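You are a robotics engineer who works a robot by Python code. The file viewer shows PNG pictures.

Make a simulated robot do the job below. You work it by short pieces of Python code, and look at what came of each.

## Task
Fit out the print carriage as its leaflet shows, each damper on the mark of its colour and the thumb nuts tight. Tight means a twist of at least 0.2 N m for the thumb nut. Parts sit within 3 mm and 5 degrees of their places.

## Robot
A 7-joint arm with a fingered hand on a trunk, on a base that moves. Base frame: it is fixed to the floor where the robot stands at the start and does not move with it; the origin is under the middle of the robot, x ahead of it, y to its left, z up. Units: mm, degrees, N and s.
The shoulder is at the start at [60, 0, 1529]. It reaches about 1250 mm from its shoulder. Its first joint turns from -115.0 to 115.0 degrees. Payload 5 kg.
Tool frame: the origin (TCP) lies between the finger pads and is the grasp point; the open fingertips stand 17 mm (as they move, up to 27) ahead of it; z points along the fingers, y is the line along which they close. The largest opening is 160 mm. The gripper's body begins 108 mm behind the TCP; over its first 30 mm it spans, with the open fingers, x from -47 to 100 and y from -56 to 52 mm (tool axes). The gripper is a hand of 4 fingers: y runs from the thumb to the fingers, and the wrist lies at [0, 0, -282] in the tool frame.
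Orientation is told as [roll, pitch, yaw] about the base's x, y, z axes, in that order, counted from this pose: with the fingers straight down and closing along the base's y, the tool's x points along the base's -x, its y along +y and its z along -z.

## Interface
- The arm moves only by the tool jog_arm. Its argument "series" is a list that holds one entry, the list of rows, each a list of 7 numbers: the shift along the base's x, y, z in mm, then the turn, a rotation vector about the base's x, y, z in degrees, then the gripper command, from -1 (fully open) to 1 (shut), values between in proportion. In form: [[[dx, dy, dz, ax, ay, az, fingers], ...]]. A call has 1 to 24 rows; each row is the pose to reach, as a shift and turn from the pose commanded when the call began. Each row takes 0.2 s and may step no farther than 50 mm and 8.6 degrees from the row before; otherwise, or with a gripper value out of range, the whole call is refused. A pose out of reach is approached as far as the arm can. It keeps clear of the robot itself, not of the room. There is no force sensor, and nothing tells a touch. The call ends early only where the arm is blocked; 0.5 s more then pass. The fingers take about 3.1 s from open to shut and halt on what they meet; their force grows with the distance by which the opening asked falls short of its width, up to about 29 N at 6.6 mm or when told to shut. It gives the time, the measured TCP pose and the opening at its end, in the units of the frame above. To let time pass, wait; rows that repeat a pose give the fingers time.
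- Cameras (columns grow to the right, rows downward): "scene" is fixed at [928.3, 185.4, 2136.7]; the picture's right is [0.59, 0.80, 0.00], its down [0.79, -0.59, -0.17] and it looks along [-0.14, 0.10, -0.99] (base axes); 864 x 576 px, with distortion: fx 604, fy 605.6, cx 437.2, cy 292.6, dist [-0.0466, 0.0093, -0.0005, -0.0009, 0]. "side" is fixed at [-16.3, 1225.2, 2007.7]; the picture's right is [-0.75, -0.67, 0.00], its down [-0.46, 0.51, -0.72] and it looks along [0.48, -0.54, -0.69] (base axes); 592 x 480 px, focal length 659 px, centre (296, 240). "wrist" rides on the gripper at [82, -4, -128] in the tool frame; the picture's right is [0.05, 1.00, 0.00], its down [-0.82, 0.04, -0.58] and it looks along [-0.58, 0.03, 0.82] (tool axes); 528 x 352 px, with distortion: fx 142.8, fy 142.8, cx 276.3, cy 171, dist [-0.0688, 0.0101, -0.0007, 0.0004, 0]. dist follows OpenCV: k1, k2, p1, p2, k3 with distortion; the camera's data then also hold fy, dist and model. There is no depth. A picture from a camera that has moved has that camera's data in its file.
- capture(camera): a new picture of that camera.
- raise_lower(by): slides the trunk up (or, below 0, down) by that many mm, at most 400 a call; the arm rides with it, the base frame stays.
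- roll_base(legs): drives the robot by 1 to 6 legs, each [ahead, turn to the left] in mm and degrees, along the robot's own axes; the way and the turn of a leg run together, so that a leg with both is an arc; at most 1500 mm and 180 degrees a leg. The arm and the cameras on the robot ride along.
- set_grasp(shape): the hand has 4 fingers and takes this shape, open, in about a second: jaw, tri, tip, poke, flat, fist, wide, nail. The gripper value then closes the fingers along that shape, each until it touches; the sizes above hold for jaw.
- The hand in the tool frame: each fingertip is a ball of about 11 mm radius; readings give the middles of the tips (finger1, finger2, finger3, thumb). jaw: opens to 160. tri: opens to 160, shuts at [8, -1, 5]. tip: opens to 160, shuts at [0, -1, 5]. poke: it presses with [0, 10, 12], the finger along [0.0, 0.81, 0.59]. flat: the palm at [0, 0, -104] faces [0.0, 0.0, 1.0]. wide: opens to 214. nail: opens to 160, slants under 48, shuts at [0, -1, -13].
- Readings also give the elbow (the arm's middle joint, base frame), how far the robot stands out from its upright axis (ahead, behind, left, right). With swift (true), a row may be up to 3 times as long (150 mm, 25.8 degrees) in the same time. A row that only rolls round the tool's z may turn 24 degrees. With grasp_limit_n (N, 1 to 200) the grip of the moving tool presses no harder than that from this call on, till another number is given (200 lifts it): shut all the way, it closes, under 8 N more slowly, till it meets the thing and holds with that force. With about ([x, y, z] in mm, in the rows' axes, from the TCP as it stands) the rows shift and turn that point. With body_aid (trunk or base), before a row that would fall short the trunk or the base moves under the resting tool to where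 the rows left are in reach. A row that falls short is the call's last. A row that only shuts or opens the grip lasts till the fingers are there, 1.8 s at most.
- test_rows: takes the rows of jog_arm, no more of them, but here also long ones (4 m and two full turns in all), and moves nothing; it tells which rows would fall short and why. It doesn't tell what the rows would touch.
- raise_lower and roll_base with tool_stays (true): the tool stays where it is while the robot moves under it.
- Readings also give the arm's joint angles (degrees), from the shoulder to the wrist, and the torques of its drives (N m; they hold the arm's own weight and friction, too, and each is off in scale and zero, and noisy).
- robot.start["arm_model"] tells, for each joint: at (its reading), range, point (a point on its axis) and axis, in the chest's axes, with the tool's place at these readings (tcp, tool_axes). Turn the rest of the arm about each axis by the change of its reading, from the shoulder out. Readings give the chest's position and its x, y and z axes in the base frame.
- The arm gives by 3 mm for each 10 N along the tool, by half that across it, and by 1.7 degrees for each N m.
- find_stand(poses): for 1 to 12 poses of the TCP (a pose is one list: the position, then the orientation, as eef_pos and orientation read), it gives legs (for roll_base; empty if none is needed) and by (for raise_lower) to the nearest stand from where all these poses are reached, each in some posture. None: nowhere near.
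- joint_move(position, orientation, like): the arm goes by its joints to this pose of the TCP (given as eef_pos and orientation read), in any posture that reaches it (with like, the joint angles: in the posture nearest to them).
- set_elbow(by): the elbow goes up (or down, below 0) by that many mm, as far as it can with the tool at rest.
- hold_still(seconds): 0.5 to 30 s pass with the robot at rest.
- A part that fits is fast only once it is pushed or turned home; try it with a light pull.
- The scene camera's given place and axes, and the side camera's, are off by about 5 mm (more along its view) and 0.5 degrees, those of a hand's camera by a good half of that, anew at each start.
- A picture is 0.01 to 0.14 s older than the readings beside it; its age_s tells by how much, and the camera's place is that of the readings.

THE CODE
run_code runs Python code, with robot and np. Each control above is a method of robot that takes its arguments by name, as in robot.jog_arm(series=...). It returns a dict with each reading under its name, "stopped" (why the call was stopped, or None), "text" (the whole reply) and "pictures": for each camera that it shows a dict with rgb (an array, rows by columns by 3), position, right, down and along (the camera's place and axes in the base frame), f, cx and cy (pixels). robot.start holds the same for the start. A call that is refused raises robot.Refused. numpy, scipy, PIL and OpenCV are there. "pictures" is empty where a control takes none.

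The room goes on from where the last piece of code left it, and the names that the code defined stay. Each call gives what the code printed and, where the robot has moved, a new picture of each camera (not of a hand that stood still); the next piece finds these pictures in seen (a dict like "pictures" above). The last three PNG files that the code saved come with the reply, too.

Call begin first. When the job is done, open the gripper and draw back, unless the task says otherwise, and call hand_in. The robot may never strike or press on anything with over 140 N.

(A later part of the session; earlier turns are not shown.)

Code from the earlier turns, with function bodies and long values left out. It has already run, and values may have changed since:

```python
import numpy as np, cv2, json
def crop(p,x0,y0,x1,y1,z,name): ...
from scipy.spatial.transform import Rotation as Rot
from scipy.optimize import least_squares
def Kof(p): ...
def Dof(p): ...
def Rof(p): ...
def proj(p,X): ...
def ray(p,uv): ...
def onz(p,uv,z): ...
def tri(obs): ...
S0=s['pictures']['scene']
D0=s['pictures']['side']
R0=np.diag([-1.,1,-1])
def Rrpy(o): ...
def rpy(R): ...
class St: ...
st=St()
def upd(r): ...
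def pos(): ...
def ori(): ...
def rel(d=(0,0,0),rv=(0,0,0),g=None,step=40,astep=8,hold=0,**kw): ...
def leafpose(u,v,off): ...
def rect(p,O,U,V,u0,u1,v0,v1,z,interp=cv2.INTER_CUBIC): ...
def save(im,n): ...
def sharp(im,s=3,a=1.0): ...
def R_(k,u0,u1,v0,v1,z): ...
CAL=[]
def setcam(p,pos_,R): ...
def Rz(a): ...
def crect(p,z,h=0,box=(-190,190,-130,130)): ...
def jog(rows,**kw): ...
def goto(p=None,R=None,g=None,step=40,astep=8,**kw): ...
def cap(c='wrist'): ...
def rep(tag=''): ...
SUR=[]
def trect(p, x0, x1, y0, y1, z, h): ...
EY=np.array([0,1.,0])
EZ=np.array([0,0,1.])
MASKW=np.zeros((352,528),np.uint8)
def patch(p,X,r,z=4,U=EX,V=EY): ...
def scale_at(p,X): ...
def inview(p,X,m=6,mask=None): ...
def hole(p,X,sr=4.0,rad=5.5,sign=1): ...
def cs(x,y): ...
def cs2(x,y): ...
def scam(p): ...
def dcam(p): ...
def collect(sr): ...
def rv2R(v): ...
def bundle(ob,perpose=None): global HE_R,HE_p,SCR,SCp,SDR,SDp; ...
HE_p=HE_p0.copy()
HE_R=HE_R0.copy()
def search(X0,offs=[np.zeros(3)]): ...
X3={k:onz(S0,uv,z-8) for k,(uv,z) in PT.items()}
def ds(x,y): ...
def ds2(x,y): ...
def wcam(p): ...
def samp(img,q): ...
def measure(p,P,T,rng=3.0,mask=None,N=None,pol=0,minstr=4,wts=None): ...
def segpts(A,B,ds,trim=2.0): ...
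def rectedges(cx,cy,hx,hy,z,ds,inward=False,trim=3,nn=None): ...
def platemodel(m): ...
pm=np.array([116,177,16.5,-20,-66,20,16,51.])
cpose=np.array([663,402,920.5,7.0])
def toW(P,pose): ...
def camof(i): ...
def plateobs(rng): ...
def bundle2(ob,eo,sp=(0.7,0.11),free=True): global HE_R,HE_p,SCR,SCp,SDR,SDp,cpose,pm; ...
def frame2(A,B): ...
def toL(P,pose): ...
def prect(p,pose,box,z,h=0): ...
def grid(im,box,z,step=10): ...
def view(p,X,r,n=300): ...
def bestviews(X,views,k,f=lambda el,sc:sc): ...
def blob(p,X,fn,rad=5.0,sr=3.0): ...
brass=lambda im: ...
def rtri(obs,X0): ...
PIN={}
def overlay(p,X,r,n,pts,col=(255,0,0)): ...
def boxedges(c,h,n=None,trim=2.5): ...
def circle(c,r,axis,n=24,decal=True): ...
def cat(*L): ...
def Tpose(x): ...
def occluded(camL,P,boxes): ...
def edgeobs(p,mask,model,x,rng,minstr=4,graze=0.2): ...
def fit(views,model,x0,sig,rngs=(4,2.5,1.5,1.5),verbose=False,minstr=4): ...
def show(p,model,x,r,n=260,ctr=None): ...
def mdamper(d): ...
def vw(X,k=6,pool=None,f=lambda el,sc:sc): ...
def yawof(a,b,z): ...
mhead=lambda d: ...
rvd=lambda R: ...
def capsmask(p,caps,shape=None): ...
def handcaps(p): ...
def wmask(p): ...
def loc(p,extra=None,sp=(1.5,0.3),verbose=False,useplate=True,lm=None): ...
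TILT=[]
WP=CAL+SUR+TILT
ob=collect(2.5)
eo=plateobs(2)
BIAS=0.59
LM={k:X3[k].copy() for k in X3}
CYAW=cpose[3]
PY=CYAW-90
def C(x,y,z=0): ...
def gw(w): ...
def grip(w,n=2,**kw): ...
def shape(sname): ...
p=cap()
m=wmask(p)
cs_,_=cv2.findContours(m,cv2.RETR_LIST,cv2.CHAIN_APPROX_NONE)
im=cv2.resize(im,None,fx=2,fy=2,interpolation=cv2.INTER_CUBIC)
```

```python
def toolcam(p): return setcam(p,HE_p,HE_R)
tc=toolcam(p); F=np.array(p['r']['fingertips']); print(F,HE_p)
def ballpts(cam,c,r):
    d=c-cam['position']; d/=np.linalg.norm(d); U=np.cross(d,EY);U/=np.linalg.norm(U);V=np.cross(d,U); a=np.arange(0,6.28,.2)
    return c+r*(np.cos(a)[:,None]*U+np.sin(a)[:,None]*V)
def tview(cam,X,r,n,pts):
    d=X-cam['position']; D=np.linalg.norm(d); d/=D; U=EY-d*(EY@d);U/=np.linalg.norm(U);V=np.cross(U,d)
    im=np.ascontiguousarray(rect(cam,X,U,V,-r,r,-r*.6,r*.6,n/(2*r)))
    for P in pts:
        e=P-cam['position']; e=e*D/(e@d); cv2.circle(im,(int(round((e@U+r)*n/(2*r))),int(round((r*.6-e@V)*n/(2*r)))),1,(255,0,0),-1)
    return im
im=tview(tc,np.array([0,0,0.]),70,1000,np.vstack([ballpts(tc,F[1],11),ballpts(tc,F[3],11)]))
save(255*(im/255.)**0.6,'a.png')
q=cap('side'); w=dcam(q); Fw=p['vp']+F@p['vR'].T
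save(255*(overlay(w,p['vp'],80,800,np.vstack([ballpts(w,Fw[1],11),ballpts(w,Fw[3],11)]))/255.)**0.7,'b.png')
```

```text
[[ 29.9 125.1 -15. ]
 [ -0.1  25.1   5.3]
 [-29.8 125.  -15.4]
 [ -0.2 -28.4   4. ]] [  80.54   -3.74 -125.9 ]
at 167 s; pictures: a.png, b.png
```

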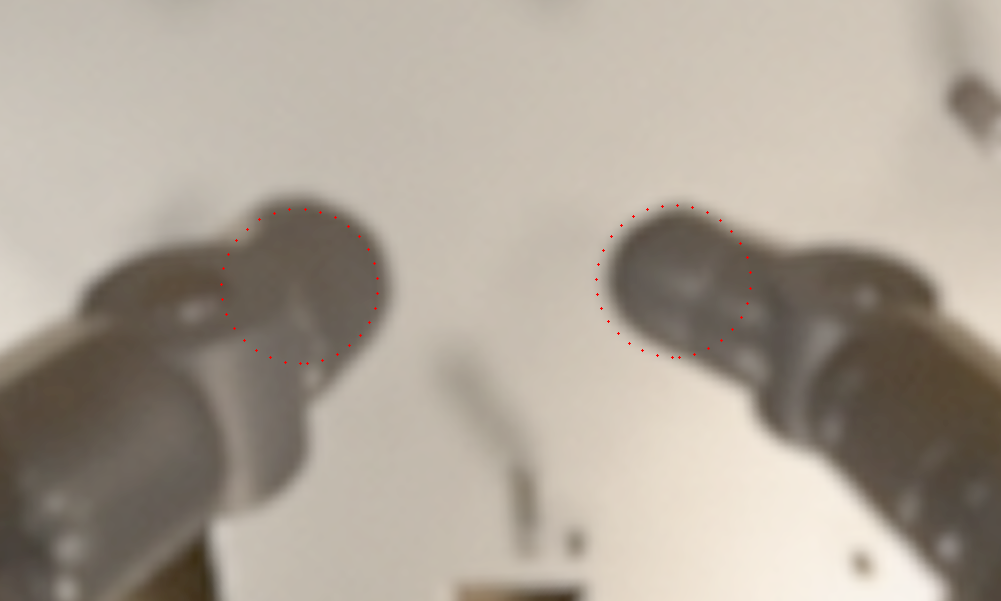

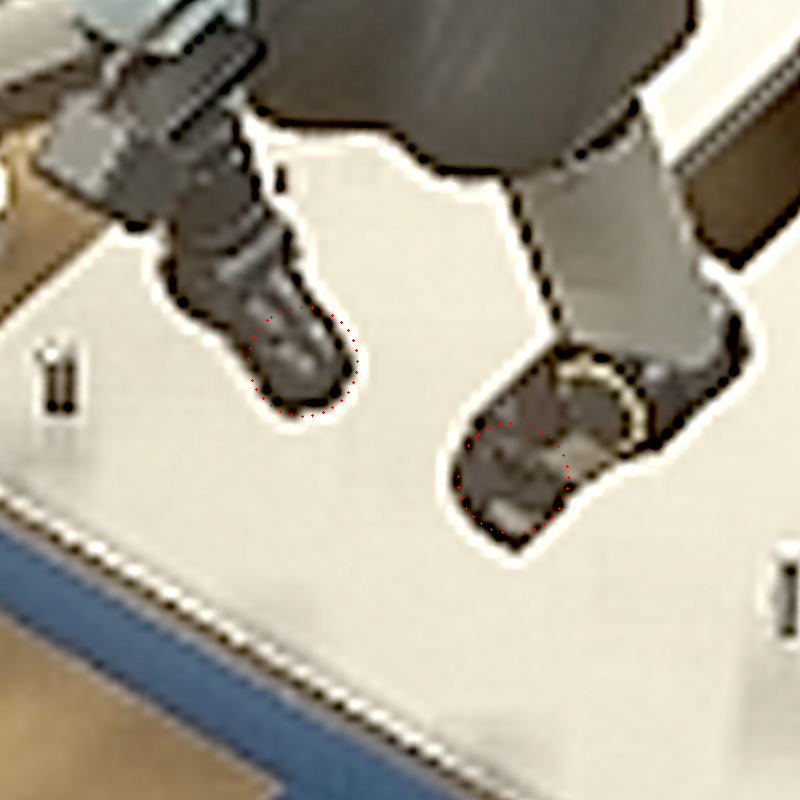

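```python
def handcaps(p):
    tp=p.get('vp',p['cp']); R=p.get('vR',p['cR']); F=np.array(p['r']['fingertips']); caps=[]
    for i,t in enumerate(F):
        sg=-1 if i==3 else 1; base=np.array([t[0],sg*45,-100.])
        d=t-base; L=np.linalg.norm(d); out=np.array([0,sg*d[2],-sg*d[1]])/L
        kn=base+d*0.55+out*np.sqrt(max(0,60**2-(L/2)**2))*0.9; m=t+(kn-t)*0.35
        caps+=[(tp+R@t,tp+R@kn,14.5 if i==3 else 12.),(tp+R@m,tp+R@kn,19. if i==3 else 16.),(tp+R@kn,tp+R@base,20.)]
    return caps+[None]
def look(extra=None,verbose=True,**kw):
    p=cap(); p['y']=loc(p,extra,verbose=verbose,**kw); st.p=p; return p
def servo(P,R,n=4,tol=0.35,atol=0.25,verbose=False,gain=1.0,**kw):
    if np.ndim(R)==0: R=Rrpy([0,0,R])
    for i in range(n+1):
        p=look(verbose=verbose,**kw); e=np.array(P)-p['vp']; a=rvd(R@p['vR'].T)
        if (np.abs(e[:2]).max()<tol and abs(e[2])<2*tol and np.abs(a).max()<atol) or i==n: break
        assert np.linalg.norm(e)<8
        rel(e*gain,a*gain)
    print('servo',i,'left',e,a,'sd',p['locsd'][:3]); return p
poseT,_=frame2(X3['T1'],X3['T2']); poseK,_=frame2(X3['K2'],X3['K1']); print(poseT,poseK)
goto(C(10,135,80)); shape('jaw'); grip(64)
yT=poseT[3]-90
goto(poseT[:3]+[0,0,100],yT); goto(poseT[:3]+[0,0,35],yT,step=20); rep()
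p=servo(poseT[:3]+[0,0,35],yT,verbose=True); print(p['r']['fingertips'])
```

```text
[780.62 784.51 899.75  98.98] [ 699.91    0.86  900.1  -175.02]
 t 176.8 cmd [780.62 784.51 934.75] [0.   0.   8.98] err [-0.92  0.69  1.05  0.11 -0.08 -0.08] w 64.0 q [-36.1, 74.9, -9.9, 84.1, 25.6, 23.1, -82.9]
loc [-0.29  0.48  0.5   0.3   0.13 -0.11] sd [0.12 0.1  0.29] edges 10 0.06 pts 5 0.06 | read [-0.92  0.69  1.05]
loc [ 0.38  0.33 -0.09  0.35 -0.05 -0.2 ] sd [0.12 0.1  0.28] edges 10 0.07 pts 5 0.06 | read [ 0.89  0.57 -0.34]
loc [ 0.56  0.51 -0.84 -0.03  0.09 -0.28] sd [0.11 0.09 0.28] edges 10 0.05 pts 5 0.04 | read [ 1.07  0.92 -1.14]
loc [ 0.58  0.38 -0.46 -0.07 -0.01  0.1 ] sd [0.1  0.1  0.28] edges 10 0.08 pts 5 0.05 | read [-0.15  0.51 -0.39]
loc [ 0.8   0.08 -0.43  0.19  0.15  0.02] sd [0.11 0.1  0.28] edges 10 0.03 pts 5 0.04 | read [ 0.16  0.27 -0.2 ]
servo 4 left [-0.22  0.3  -0.03] [-0.25 -0.16  0.09] sd [0.11 0.1  0.28]
[[30.4, 41.5, 5.7], [0.4, 42.4, 5.9], [-30.4, 42.5, 5.3], [-0.1, -45.7, 3.4]]
at 179 s; pictures: scene, wrist, side
```

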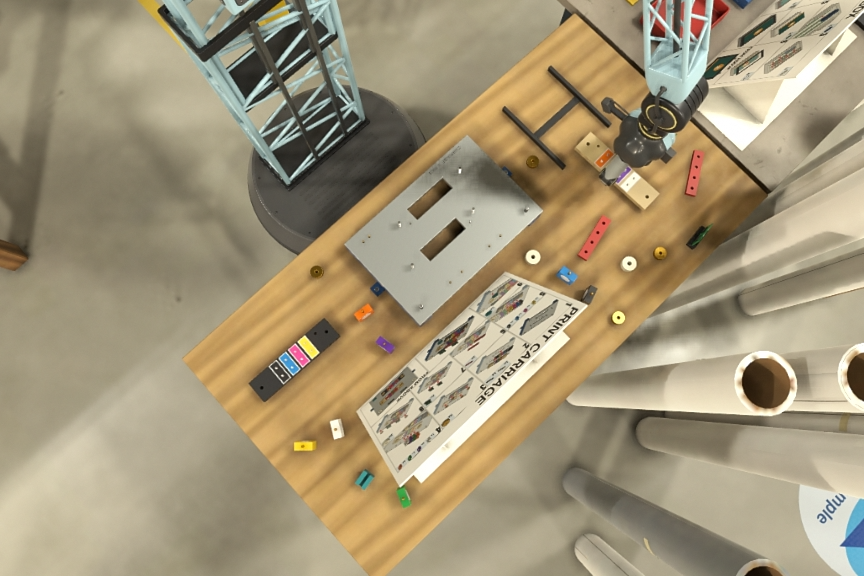

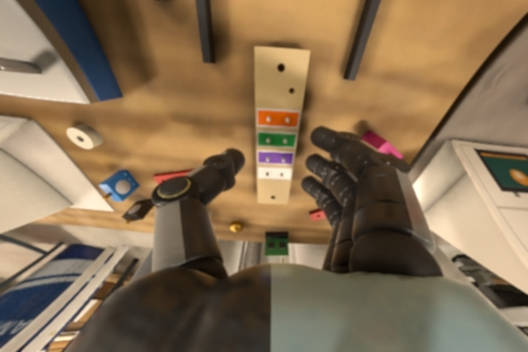

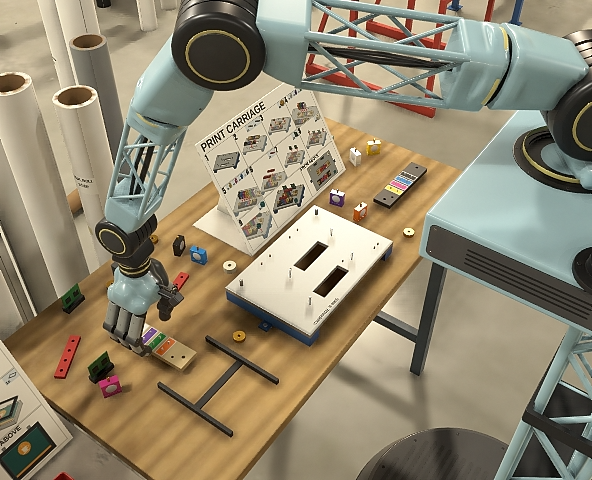

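```python
def tq(n=3):
    "mean torques of fresh readings"
    return np.mean([robot.capture(camera='wrist')['joint torques'] for i in range(n)],0)
def headpts(kind): return np.array([[0,85,0],[0,-85,0],[12,66 if kind=='T' else -66,0.]])
def mhead(d):
    L=[boxedges((0,0,-5),(25,100,5),(6,20,0))]
    for y in(-37.5,-12.5,12.5,37.5):
        P,T,N=rectedges(0,y,22,8,0,0,nn=(2,5),trim=3); L.append([P,T,np.tile(EZ,(len(P),1)),np.tile(EZ,(len(P),1))])
    return cat(*L)
def fitholes(p,pts,x0,sig,rad=5.5,model=None,mask=None,extra_views=()):
    """pose of a flat part in the world from its holes (and edges) in located picture p"""
    w=wcam(p); mask=wmask(p) if mask is None else mask; x=np.array(x0,float); x0=x.copy(); sig=np.array(sig,float); fr=sig>0
    for sr in(4,2.5,2):
        t,R=Tpose(x); O=[]
        for cam,mk in [(w,mask)]+list(extra_views):
            for P in pts:
                X=R@P+t
                if not inview(cam,X,6,mk): continue
                uv,pk=hole(cam,X,sr,rad)
                if uv is not None and pk>10: O.append((cam,P,uv))
        eo=edgeobs(w,mask,model,x,sr*.6) if model is not None and sr<4 else None
        def f(y,raw=False):
            z=x.copy(); z[fr]=y; t,R=Tpose(z); a=np.concatenate([proj(c,R@P+t)[0]-uv for c,P,uv in O]); b=np.zeros(0)
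            if eo is not None and len(eo[0]): b=((proj(w,model(z[6:])[0][eo[0]]@R.T+t)-eo[1])*eo[2]).sum(1)
            if raw: return a,b
            k=3 if sr==4 else 1; r=np.r_[a/0.1,b/0.4]/k; r=np.sign(r)*np.sqrt(2*np.log1p(r*r/2))*k; r[len(a):]*=0.6
            return np.r_[r,(y-x0[fr])/sig[fr]]
        o=least_squares(f,x[fr]); x[fr]=o.x
    a,b=f(o.x,True); st.fitinfo=(len(O),np.round(np.abs(a).max(),2),len(b),np.round(np.median(np.abs(b)),2) if len(b) else 0)
    st.fitsd=np.zeros(len(x)); st.fitsd[fr]=np.sqrt(np.diag(np.linalg.inv(o.jac.T@o.jac)))
    return x
def inhand(p,x):
    t,R=Tpose(x); return p['vR'].T@(t-p['vp']),p['vR'].T@R
def xof(t,R):
    yaw=np.degrees(np.arctan2(R[1,0]-R[0,1],R[0,0]+R[1,1])); v=rvd(Rz(yaw).T@R); return np.r_[t,yaw,v[0],v[1]]
def predict(p,H): return xof(p['vp']+p['vR']@H[0],p['vR']@H[1])
def partcaps(x,A,B,r):
    t,R=Tpose(x); return [(R@np.array(A,float)+t,R@np.array(B,float)+t,r)]
def Hstr(H): return np.r_[H[0],xof(H[0],R0@H[1])[3:]]
rel((0,0,-28),step=10); servo(poseT[:3]+[0,0,2.0],yT,n=2,tol=0.5,atol=0.4)
x=fitholes(st.p,headpts('T'),np.r_[poseT,0,0],[3,3,2,3,1,1],model=mhead); print('before',x,st.fitinfo)
for k in('T1','T2','Tk'): LM.pop(k)
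r=grip(0,grasp_limit_n=15); print(r['gripper_width'],r['fingertips'])
p=look(); x=fitholes(p,headpts('T'),x,[3,3,2,3,1,1],model=mhead); H=inhand(p,x); print('closed',x,st.fitinfo,Hstr(H))
rel((0,0,25),step=8)
p=look(); x=fitholes(p,headpts('T'),predict(p,H),[3,3,2,3,2,2],model=mhead); H=inhand(p,x); print('lifted',x,st.fitinfo,Hstr(H),st.fitsd); print(p['r']['gripper_width'],p['r']['fingertips'])
save(show(wcam(p),mhead,x,110,700),'a.png')
```

```text
servo 2 left [-0.61 -0.17 -0.38] [-0.02  0.21  0.08] sd [0.07 0.08 0.27]
before [780.82 784.34 899.94  98.8    0.14  -0.26] (3, np.float64(0.42), 108, np.float64(0.27))
45.6 [[29.5, 32.5, 6.0], [-0.1, 33.8, 6.3], [-29.9, 33.1, 5.5], [0.1, -35.6, 4.4]]
loc [ 0.75  0.42 -0.17  0.34 -0.11 -0.14] sd [0.66 0.31 0.87] edges 3 0.06 pts 2 0.02 | read [ 0.19 -0.88 -0.16]
closed [780.77 784.57 900.96  98.87   0.04  -0.19] (3, np.float64(0.54), 96, np.float64(0.23)) [ 0.46 -0.37  1.63 90.01  0.29 -0.07]
loc [ 0.34 -0.59 -1.02  0.19  0.23 -0.1 ] sd [0.72 1.09 1.11] edges 9 0.09 pts 1 0.03 | read [ 0.19 -1.08 -1.16]
lifted [780.32 783.55 924.94  98.85   0.23   0.34] (3, np.float64(0.16), 96, np.float64(0.2)) [ 0.49 -0.37  1.81 89.95  0.13  0.37] [0.05 0.07 0.2  0.05 0.15 0.79]
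45.7 [[29.5, 32.5, 6.0], [-0.1, 33.8, 6.3], [-29.9, 33.1, 5.5], [0.1, -35.6, 4.4]]
at 184 s; pictures: scene, wrist, side, a.png
```

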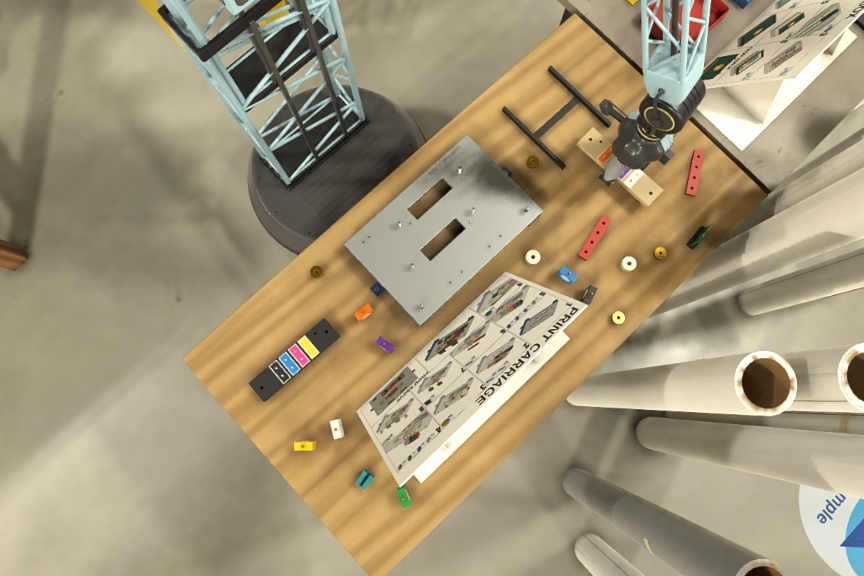

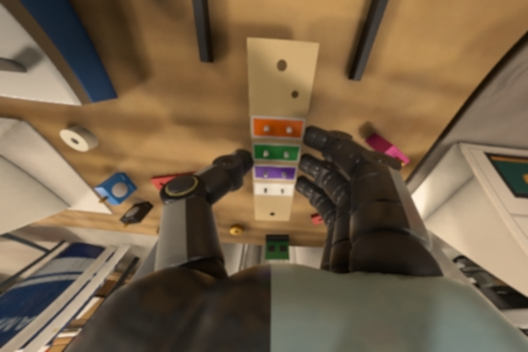

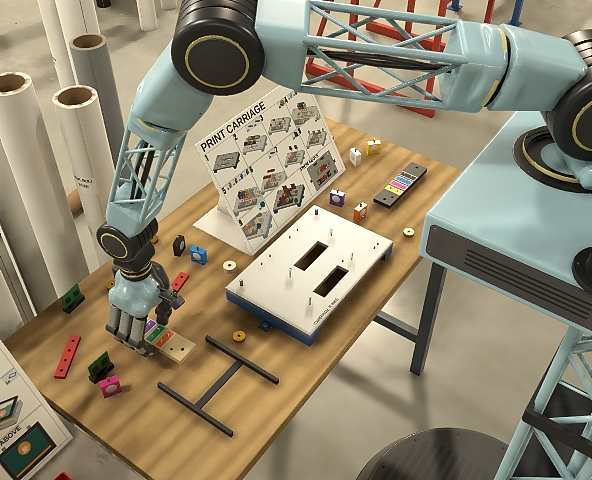

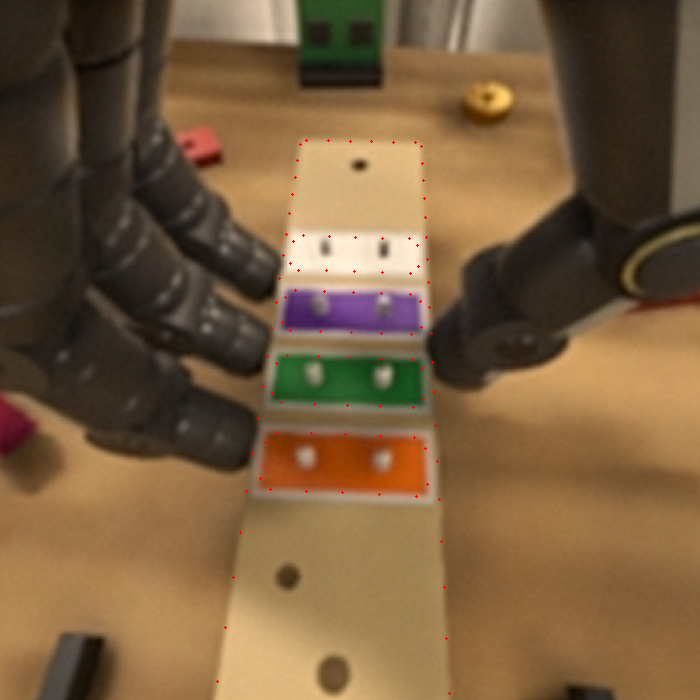

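```python
st.H=H
def heldcaps(p,A,B,r):
    t=p['cp']+p['cR']@st.H[0]; R=p['cR']@st.H[1]; return [(R@np.array(A,float)+t,R@np.array(B,float)+t,r)]
def see_head(kind,verbose=False):
    p=cap(); ex=heldcaps(p,(-13,-90,-6),(-13,90,-6),19)+heldcaps(p,(13,-90,-6),(13,90,-6),19); p['y']=loc(p,ex,verbose=verbose); st.p=p
    x=fitholes(p,headpts(kind),predict(p,st.H),[1,1,1,1,1,0.7],model=mhead); st.H=inhand(p,x); return x
def relC(x): return np.r_[toL(x[:3],cpose),(x[3]-CYAW+180)%360-180,x[4:6]]
def align(see,tx,ty,tz,tyaw=0,n=4,tol=0.3,atol=0.2,level=True,dzstep=0,pr=True):
    """bring the held part's origin to (tx,ty,tz) of the carriage frame"""
    for i in range(n+1):
        x=see(); t,R=Tpose(x); e=C(tx,ty,tz)-t; Rt=Rz(CYAW+tyaw); a=rvd(Rt@R.T)
        if not level: a[:2]=0
        if pr: print('  ',relC(x),'H',Hstr(st.H),'sd',st.p['locsd'][:3],'j2',st.r['joint torques'][1])
        if (np.abs(e[:2]).max()<tol and abs(e[2])<1.0 and abs(a[2])<atol and np.abs(a[:2]).max()<2.5*atol) or i==n: return x
        assert np.linalg.norm(e[:2])<6 and np.abs(a).max()<8
        off=t-st.p['vp']; rel(e+off-rv2R(a)@off,a,step=8)
def handfor(tx,ty,tz,tyaw=0):
    R=Rz(CYAW+tyaw)@st.H[1].T; return C(tx,ty,tz)-R@st.H[0],R
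goto(st.cp*[1,1,0]+[0,0,1000],step=25); goto((700,620,1000),PY)
TW=(pm[2],pm[3]); KW=(pm[4],pm[5])
goto(*handfor(*TW,75)); goto(*handfor(*TW,39),step=12)
x=see_head('T',True)
x=align(lambda:see_head('T'),*TW,38)
```

```text
loc [ 0.88 -0.04 -0.43  0.12  0.43 -0.3 ] sd [0.19 0.12 0.11] edges 60 0.15 pts 3 0.03 | read [ 1.31 -0.14 -0.44]
   [ 17.71 -20.51  38.49  -0.32   0.44   0.59] H [ 0.12 -0.25  1.9  89.93  0.35  0.47] sd [0.2  0.12 0.11] j2 -41.61
   [ 16.58 -20.34  38.69   0.12   0.01   0.13] H [ 0.09 -0.2   1.87 89.89  0.39  0.63] sd [0.17 0.13 0.11] j2 -40.82
   [ 17.43 -19.98  37.12   0.23  -0.62  -0.23] H [-0.16 -0.38  2.58 90.02  0.04  0.33] sd [0.19 0.12 0.1 ] j2 -41.39
   [ 16.34 -18.9   37.42  -0.35   0.13  -0.5 ] H [-0.25 -0.32  2.61 89.98  0.08  0.11] sd [0.19 0.13 0.11] j2 -40.98
   [ 16.67 -20.31  38.23   0.1    0.2    0.55] H [-0.14 -0.15  2.38 89.84  0.18  0.49] sd [0.19 0.13 0.1 ] j2 -41.62
at 193 s; pictures: scene, wrist, side
```

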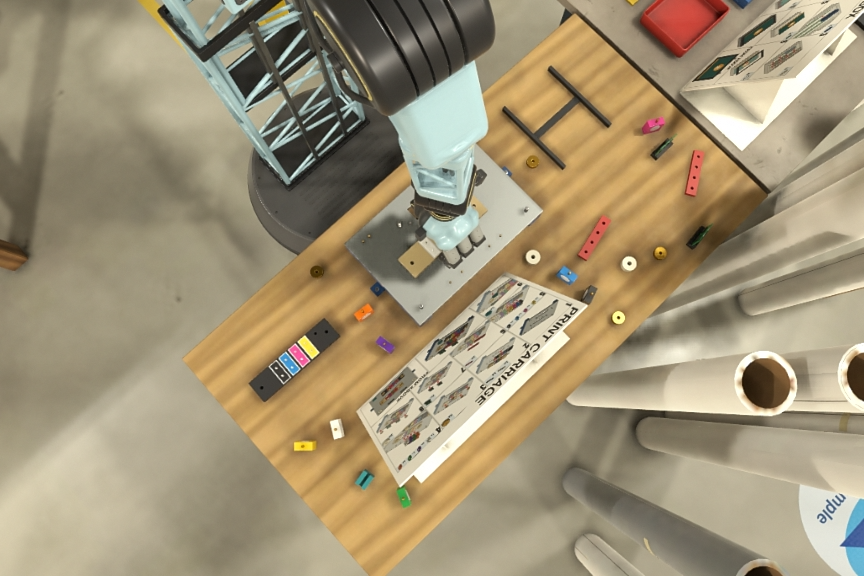

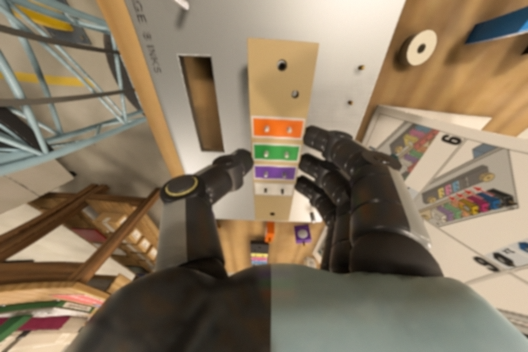

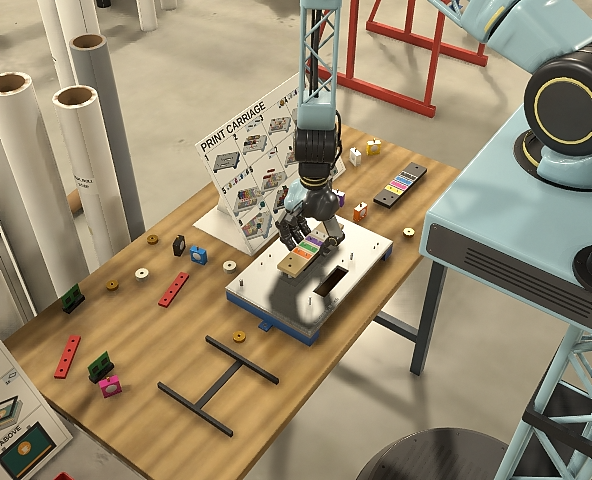

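```python
st.H=H
def see_fixed(caps):
    def f(verbose=False):
        p=cap(); ex=sum([heldcaps(p,*c) for c in caps],[]); p['y']=loc(p,ex,verbose=verbose); st.p=p; return predict(p,st.H)
    return f
HEADCAPS=[((-13,-90,-6),(-13,90,-6),19),((13,-90,-6),(13,90,-6),19)]
def lever():
    "horizontal lever of joint 2 in m"
    q=np.radians(st.r['joint angles'][0]); h=np.radians(st.r['robot x, y, heading'][2]); sh=np.array(st.r['chest position'])[:2]+60*np.array([np.cos(h),np.sin(h)])
    return (st.cp[:2]-sh)@np.array([np.cos(h-q),np.sin(h-q)])/1000
def descend(see,tx,ty,z1,tyaw=0,dz=2.0,gain=0.6,fmax=7,zfree=None,errmax=2.2,pr=True):
    """lower the held part's origin to z1 over (tx,ty); side corrections only while above zfree; stops on contact"""
    x=see(); j0=None; z0=None
    for i in range(40):
        t,R=Tpose(x); c=relC(x); e=C(tx,ty,z1)-t
        if e[2]>-0.4: return True
        a=np.array([0,0,(tyaw-c[3]+180)%360-180])*gain; d=e*gain
        if zfree is not None and c[2]<zfree: d*=0.3; a*=0.3
        d[2]=max(e[2],-dz); off=t-st.p['vp']; rel(d+off-rv2R(a)@off,a)
        x=see(); j=(st.r['joint torques'][1]+st.p['r']['joint torques'][1])/2; zerr=st.p['y'][2]
        if j0 is None: j0=j; z0=zerr
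        F=(j-j0)/lever()
        if pr: print('  ',relC(x),'F %.1f zerr %.1f'%(F,zerr),st.r['joint torques'][4:])
        if F>fmax or zerr-z0>errmax: print('contact'); return False
    return False
ok=descend(see_fixed(HEADCAPS),*TW,20.5,zfree=32)
x=fitholes(st.p,headpts('T'),predict(st.p,st.H),[1,1,1,1,1,0.7],model=mhead); print(relC(x),Hstr(inhand(st.p,x)),st.p['vp'][2]-cpose[2])
save(show(wcam(st.p),mhead,predict(st.p,st.H),110,600),'a.png')
```

```text
[ 15.95 -19.95  36.57   0.15   0.15   0.53] F 0.0 zerr -0.7 [-0.1, -0.41, 0.32]
   [ 16.13 -19.84  35.04   0.12   0.13   0.44] F 0.4 zerr -0.2 [-0.01, -0.47, 0.28]
   [ 16.13 -19.93  33.18   0.16   0.08   0.24] F -1.3 zerr -0.1 [0.14, -0.66, 0.35]
   [ 16.6  -19.89  31.46   0.13   0.09   0.38] F -0.1 zerr 0.2 [-0.03, -0.59, 0.29]
   [ 16.9  -19.87  28.95   0.03   0.09   0.48] F 0.5 zerr -0.3 [-0.1, -0.35, 0.17]
   [ 17.43 -19.83  26.93  -0.35   0.09   0.48] F -1.5 zerr -0.3 [0.01, -0.57, 0.32]
   [ 17.26 -19.85  25.09  -0.37   0.12   0.37] F -1.0 zerr -0.2 [-0.06, -0.58, 0.37]
   [ 16.81 -20.53  23.25  -0.31   0.15   0.52] F 0.3 zerr -0.0 [0.0, -0.58, 0.39]
   [ 16.9  -20.46  20.91  -0.08   0.18   0.4 ] F -1.2 zerr -0.4 [0.1, -0.46, 0.3]
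   [ 16.58 -19.85  19.97   0.13   0.15   0.53] F 0.5 zerr -0.9 [-0.07, -0.53, 0.27]
[ 16.11 -19.97  20.13  -0.2   -0.05   0.54] [ 0.38 -0.85  1.65 89.62 -0.07  0.38] 21.773517295147713
at 199 s; pictures: scene, wrist, side, a.png
```

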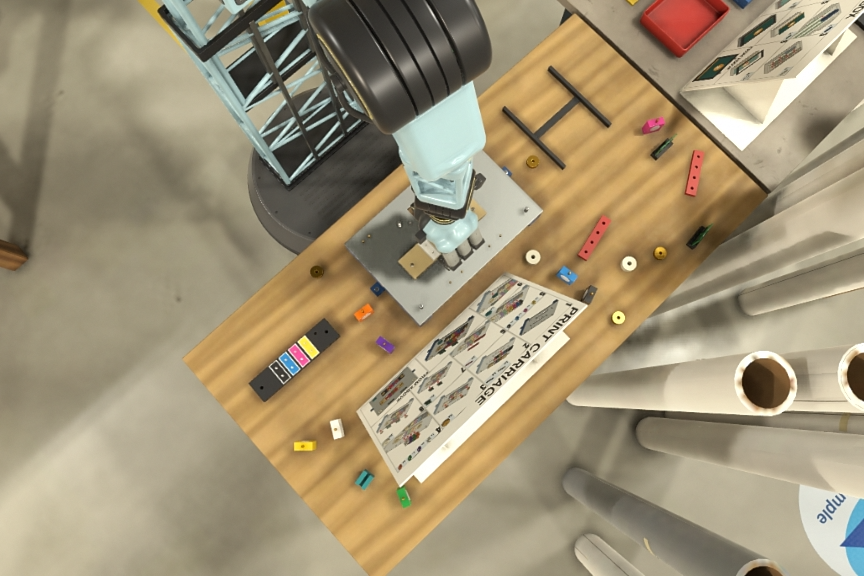

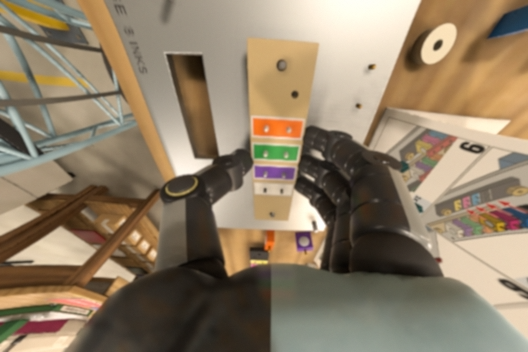

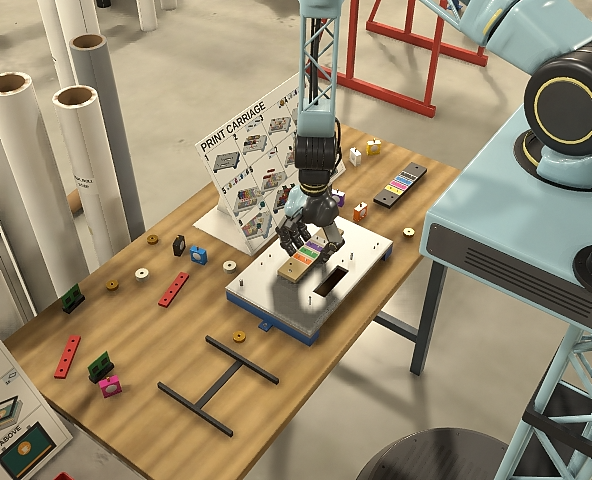

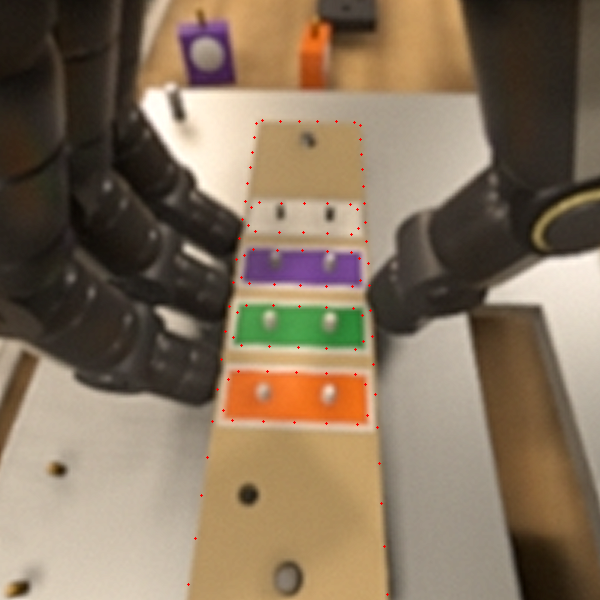

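```python
rel((0,0,-1.0)); grip(62); rel((0,0,30),step=10)
p=cap(); hc=[(C(TW[0]+s_,TW[1]-90,5),C(TW[0]+s_,TW[1]+90,5),19) for s_ in(-13,13)]; loc(p,hc,verbose=True)
x=fitholes(p,headpts('T')[2:],np.r_[C(*TW,11),CYAW,0,0],[2,2,5,2,3,3],model=mhead); print(relC(x),st.fitinfo,st.fitsd)
d=dcam(cap('side'))
save(np.hstack([show(wcam(p),mhead,x,110,600),show(d,mhead,x,110,600)]),'a.png')
```

```text
loc [ 0.31  0.38 -0.56  0.01  0.29 -0.  ] sd [0.17 0.15 0.11] edges 75 0.13 pts 3 0.02 | read [ 0.21 -0.53  0.1 ]
[ 16.11 -19.53  12.93  -0.24  -0.01   0.93] (1, np.float64(0.05), 108, np.float64(0.36)) [0.15 0.09 0.38 0.12 0.31 1.24]
at 202 s; pictures: scene, wrist, side, a.png
```

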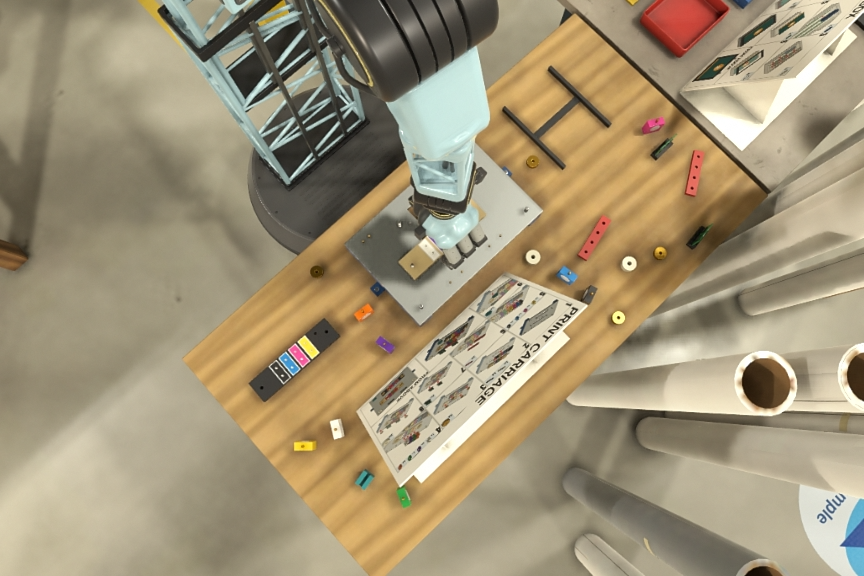

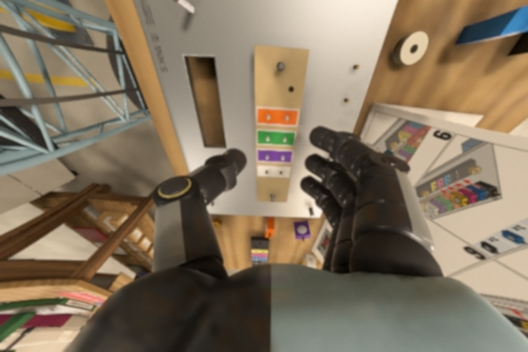

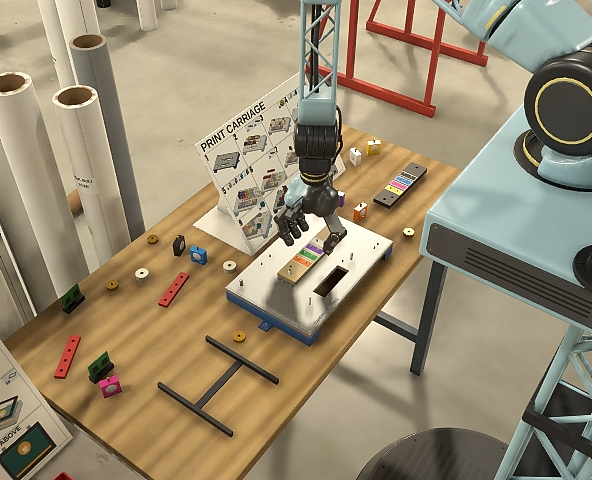

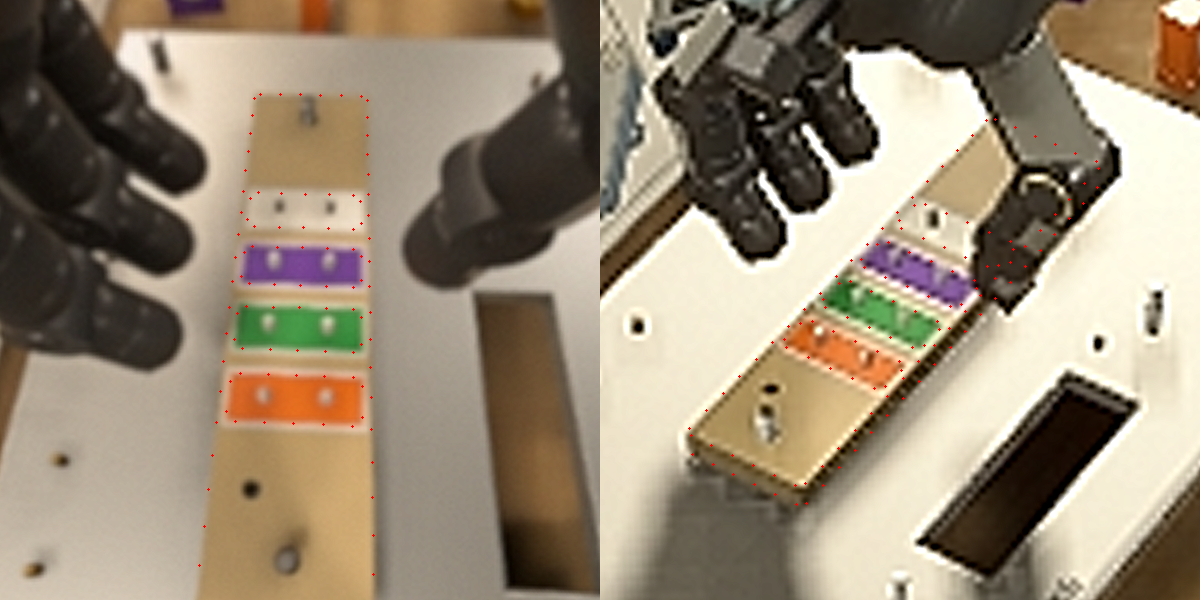

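```python
PLACED=[]   # capsules of parts on the carriage, masked in self-location
PLACED+=hc
def look(extra=None,verbose=False,**kw):
    p=cap(); p['y']=loc(p,PLACED+(extra or []),verbose=verbose,**kw); st.p=p; return p
def press(zstart,fmax=22,dz=1.5,maxtravel=16,pr=True,cb=None):
    """go down from the present pose until the shoulder torque shows fmax; returns the trace"""
    j0=None; tr=[]
    for i in range(int(maxtravel/dz)+1):
        rel((0,0,-dz)); p=look(); j=(st.r['joint torques'][1]+p['r']['joint torques'][1])/2
        if j0 is None: j0=j
        F=(j-j0)/lever(); tr.append((round(st.cp[2]-cpose[2],1),round(p['vp'][2]-cpose[2],1),round(F,1))+((cb(p),) if cb else ()))
        if F>fmax or p['y'][2]>fmax*0.33+1: break
    if pr: print([tuple(float(a) for a in t) for t in tr])
    return tr
def headz(p,W,kind):
    x=fitholes(p,headpts(kind)[2:],np.r_[C(*W,11.5),CYAW,0,0],[2,2,5,2,0.5,0.3],model=mhead); return round(relC(x)[2],1)
rel((0,0,25)); shape('tip'); grip(8)
for yy in (58,-58):
    goto(C(TW[0]+13,TW[1]+yy,60),PY); goto(C(TW[0]+13,TW[1]+yy,37),step=10)
    press(0,fmax=22,cb=lambda p:headz(p,TW,'T')); print(st.r['fingertips'])
    goto(C(TW[0]+13,TW[1]+yy,60),step=10)
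p=look(verbose=True); print(headz(p,TW,'T'))
```

```text
[(35.5, 36.6, 0.0, 12.8), (34.0, 34.9, -1.2, 12.5), (32.5, 32.8, 0.3, 12.6), (31.0, 32.3, 3.8, 12.6), (29.5, 31.8, 4.3, 12.7), (28.0, 31.7, 7.1, 12.6), (26.5, 31.3, 13.3, 12.4), (25.0, 31.3, 13.7, 12.6), (23.5, 31.5, 18.4, 13.0), (22.0, 31.4, 21.4, 12.7)]
[[30.1, 124.7, -14.1], [-0.7, 13.8, 6.4], [-29.6, 121.2, -12.5], [-0.2, -15.0, 3.8]]
Traceback (most recent call last):
  File "code30", line 21, in <lambda>
    press(0,fmax=22,cb=lambda p:headz(p,TW,'T')); print(st.r['fingertips'])
                                ~~~~~^^^^^^^^^^
  File "code30", line 17, in headz
    x=fitholes(p,headpts(kind)[2:],np.r_[C(*W,11.5),CYAW,0,0],[2,2,5,2,0.5,0.3],model=mhead); return round(relC(x)[2],1)
  File "code26", line 29, in fitholes
    o=least_squares(f,x[fr]); x[fr]=o.x
  File "code26", line 24, in f
    z=x.copy(); z[fr]=y; t,R=Tpose(z); a=np.concatenate([proj(c,R@P+t)[0]-uv for c,P,uv in O]); b=np.zeros(0)
                                         ~~~~~~~~~~~~~~^^^^^^^^^^^^^^^^^^^^^^^^^^^^^^^^^^^^^^^
ValueError: need at least one array to concatenate
at 217 s; pictures: scene, wrist, side
```

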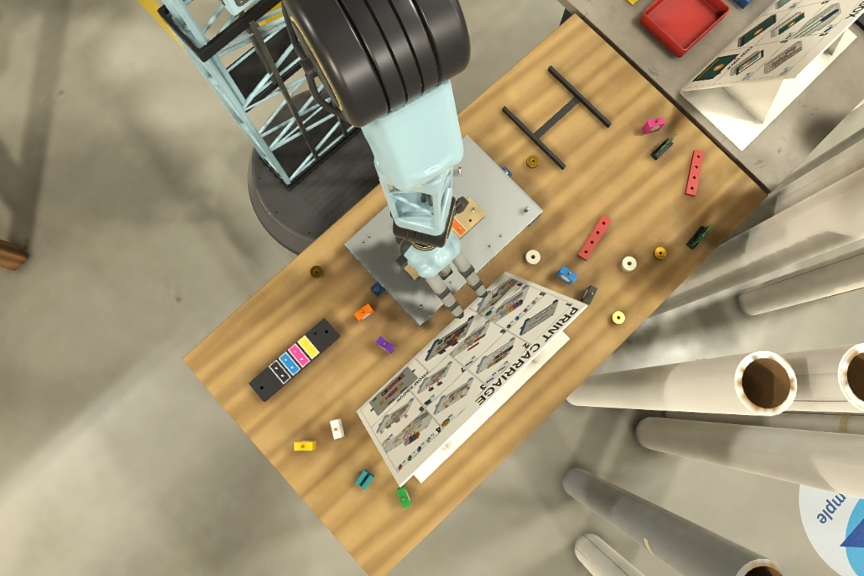

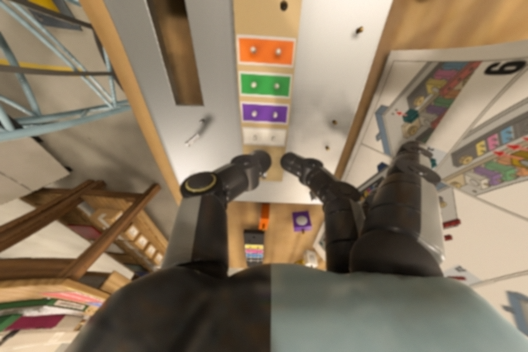

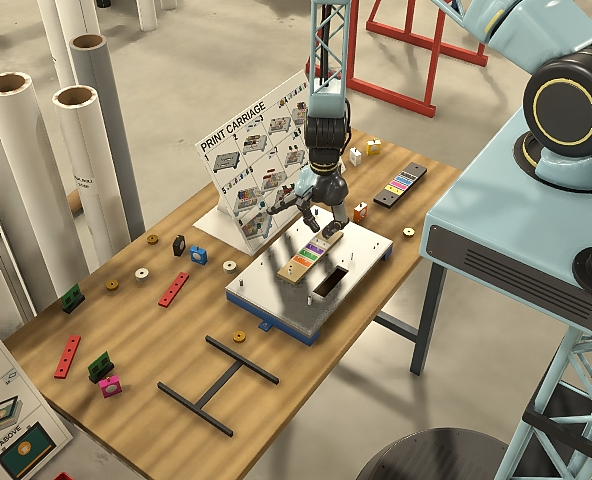

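```python
tr=press(0,fmax=20)
goto(C(TW[0]+13,TW[1]-58,70),step=10); goto(C(-20,0,140),PY); shape('wide')
goto(C(-20,0,140),CYAW)
def campose(cam,R): return np.array(cam)-R@HE_p,R
Rl=Rrpy([0,-55,CYAW]); print(toL(campose(C(-115,20,62),Rl)[0],cpose))
goto(*campose(C(-115,20,110),Rl)); goto(*campose(C(-115,20,62),Rl),step=15); p=look(verbose=True); rep()
# rectify on the head's front face
R=Rz(CYAW); im=rect(wcam(p),C(TW[0]-25,TW[1],0),-R[:,1],EZ,-110,110,-15,30,6)
im=np.ascontiguousarray(np.clip(sharp(im,5,0.8),0,255).astype(np.uint8))
for h in(0,5,10,15):
    for u in range(0,1320,30): cv2.circle(im,(u,int((30-h)*6)),1,(255,0,0),-1)
save(im,'a.png')
for u in(-60,-30,0,40): print(u,rect(wcam(p),C(TW[0]-25,TW[1],0),-R[:,1],EZ,u,u+8,-6,17,1)[...,1].mean(1)[::-1].round())
```

```text
[(34.0, 34.8, 0.0), (32.5, 32.7, -0.5), (31.0, 32.3, 0.3), (29.5, 32.0, 2.6), (28.0, 31.7, 2.0), (26.5, 31.5, 7.1), (25.0, 31.2, 9.4), (23.5, 31.3, 14.4)]
[34.33 23.74 55.76]
loc [-0.81  0.63 -0.55 -0.09 -0.27  0.29] sd [1.2  1.19 0.11] edges 39 0.13 pts 0 0 | read [-1.57 -0.41  0.4 ]
 t 230.8 cmd [696.27 432.91 974.5 ] [ -0.  -55.    6.4] err [-1.57 -0.41  0.4   0.   -0.    0.1 ] w 212.9 q [9.0, 85.9, 5.6, 131.3, -3.9, -91.3, -99.8]
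-60 [158. 148. 135. 122. 109.  89.  71.  68.  69.  71.  71.  73.  75.  76.  78.  78. 102. 158. 188. 190. 190. 189. 189.]
-30 [134. 124. 111.  96.  85.  72.  65.  68.  70.  71.  71.  72.  74.  76.  79.  80.  97. 152. 191. 197. 195. 193. 191.]
0 [112. 103.  93.  83.  71.  61.  62.  67.  69.  70.  71.  73.  74.  76.  77.  80.  91. 135. 166. 138. 104.  92.  88.]
40 [148. 129. 103.  74.  47.  44.  56.  64.  66.  68.  70.  71.  73.  75.  77.  77.  88. 139. 188. 200. 193. 184. 180.]
at 231 s; pictures: scene, wrist, side, a.png
```

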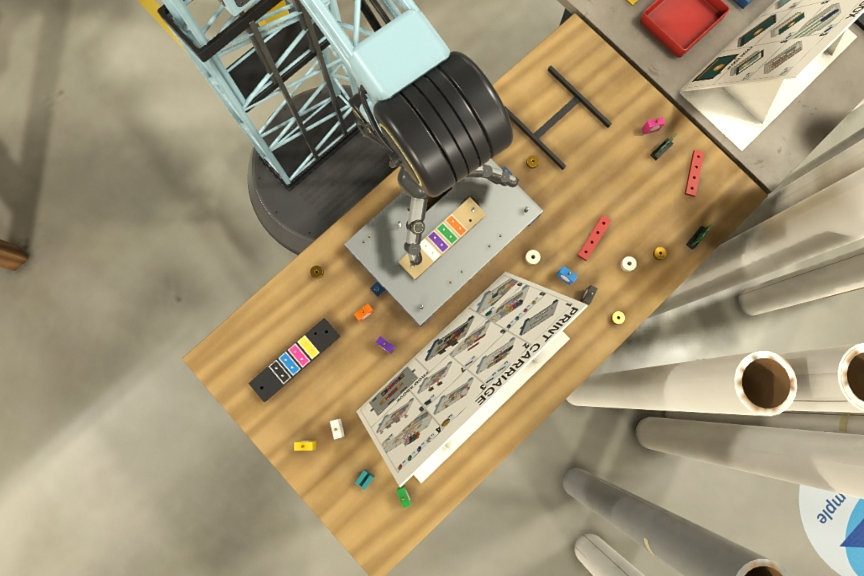

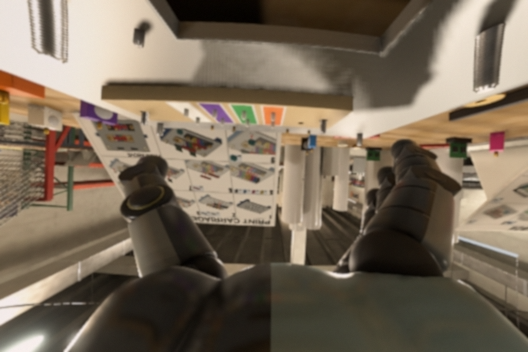

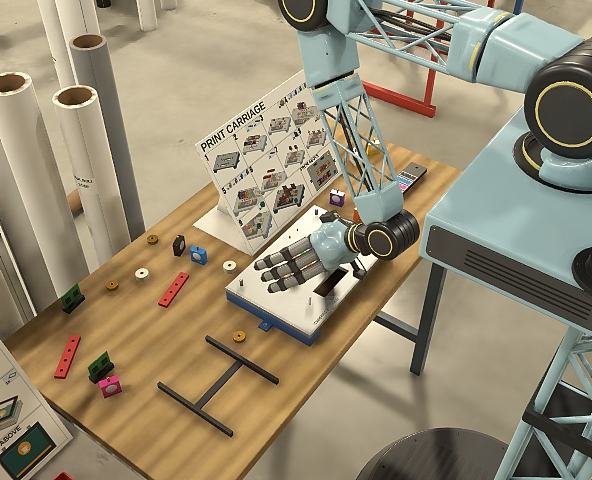

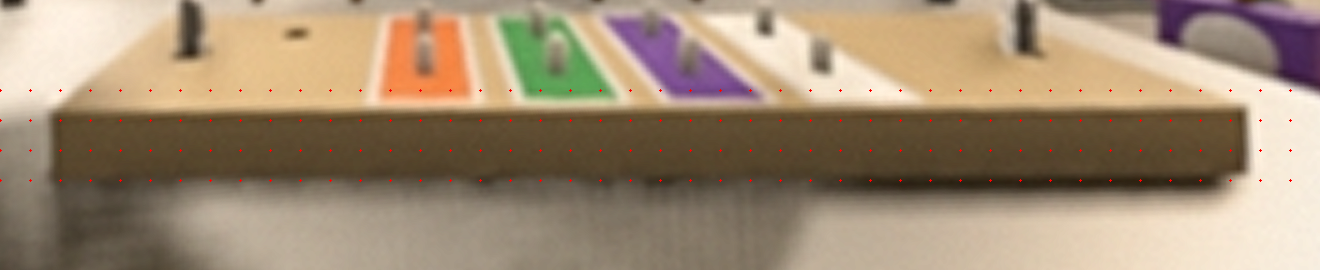

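```python
def mhead(d):
    L=[boxedges((0,0,-6),(25,100,6),(6,20,0))]
    for y in(-37.5,-12.5,12.5,37.5):
        P,T,N=rectedges(0,y,22,8,0,0,nn=(2,5),trim=3); L.append([P,T,np.tile(EZ,(len(P),1)),np.tile(EZ,(len(P),1))])
    return cat(*L)
def turnto(P,yaw,**kw):
    """go to P with the tool upright, turning through the unwrapped yaw"""
    P=np.array(P,float); y0=st.yaw; n=max(1,int(np.ceil(abs(yaw-y0)/120))); P0=st.cp.copy()
    for i in range(1,n+1): goto(P0+(P-P0)*i/n,y0+(yaw-y0)*i/n,**kw)
    st.yaw=yaw
goto(*campose(C(-115,20,140),Rl),step=20); goto(C(-20,-20,150),CYAW); st.yaw=CYAW
shape('jaw'); grip(64)
yK=poseK[3]-90
turnto((680,100,1030),-130); turnto(poseK[:3]+[0,0,110],yK); rep()
goto(poseK[:3]+[0,0,35],step=20)
p=servo(poseK[:3]+[0,0,35],yK,verbose=True,gain=0.7,n=2,tol=0.5,atol=0.4)
x=fitholes(st.p,headpts('K'),np.r_[poseK,0,0],[3,3,2,3,1,1],model=mhead); print('before',x,st.fitinfo)
```

```text
t 247.0 cmd [ 699.91    0.86 1010.1 ] [ 0.    0.   94.98] err [-0.61  1.04  1.4   0.18  0.22 -0.08] w 64.1 q [14.0, 72.4, -37.7, 102.8, 77.3, 36.9, 79.9]
loc [-0.32  0.88 -0.04  0.12 -0.04  0.01] sd [0.2  0.21 0.4 ] edges 0 0 pts 3 0.04 | read [0.09 1.14 0.1 ]
loc [ 0.78  1.37  0.08  0.14 -0.07  0.03] sd [0.19 0.21 0.42] edges 0 0 pts 3 0.01 | read [0.07 0.16 0.38]
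loc [-0.39  1.35  0.91  0.14 -0.01  0.02] sd [0.2  0.21 0.38] edges 0 0 pts 3 0.04 | read [-0.33  1.59  0.36]
servo 2 left [ 0.86 -0.2  -0.86] [-0.01 -0.05  0.01] sd [0.2  0.21 0.38]
before [ 699.89    0.86  899.58 -175.03   -0.33   -0.23] (3, np.float64(0.07), 108, np.float64(0.57))
at 249 s; pictures: scene, wrist, side
```

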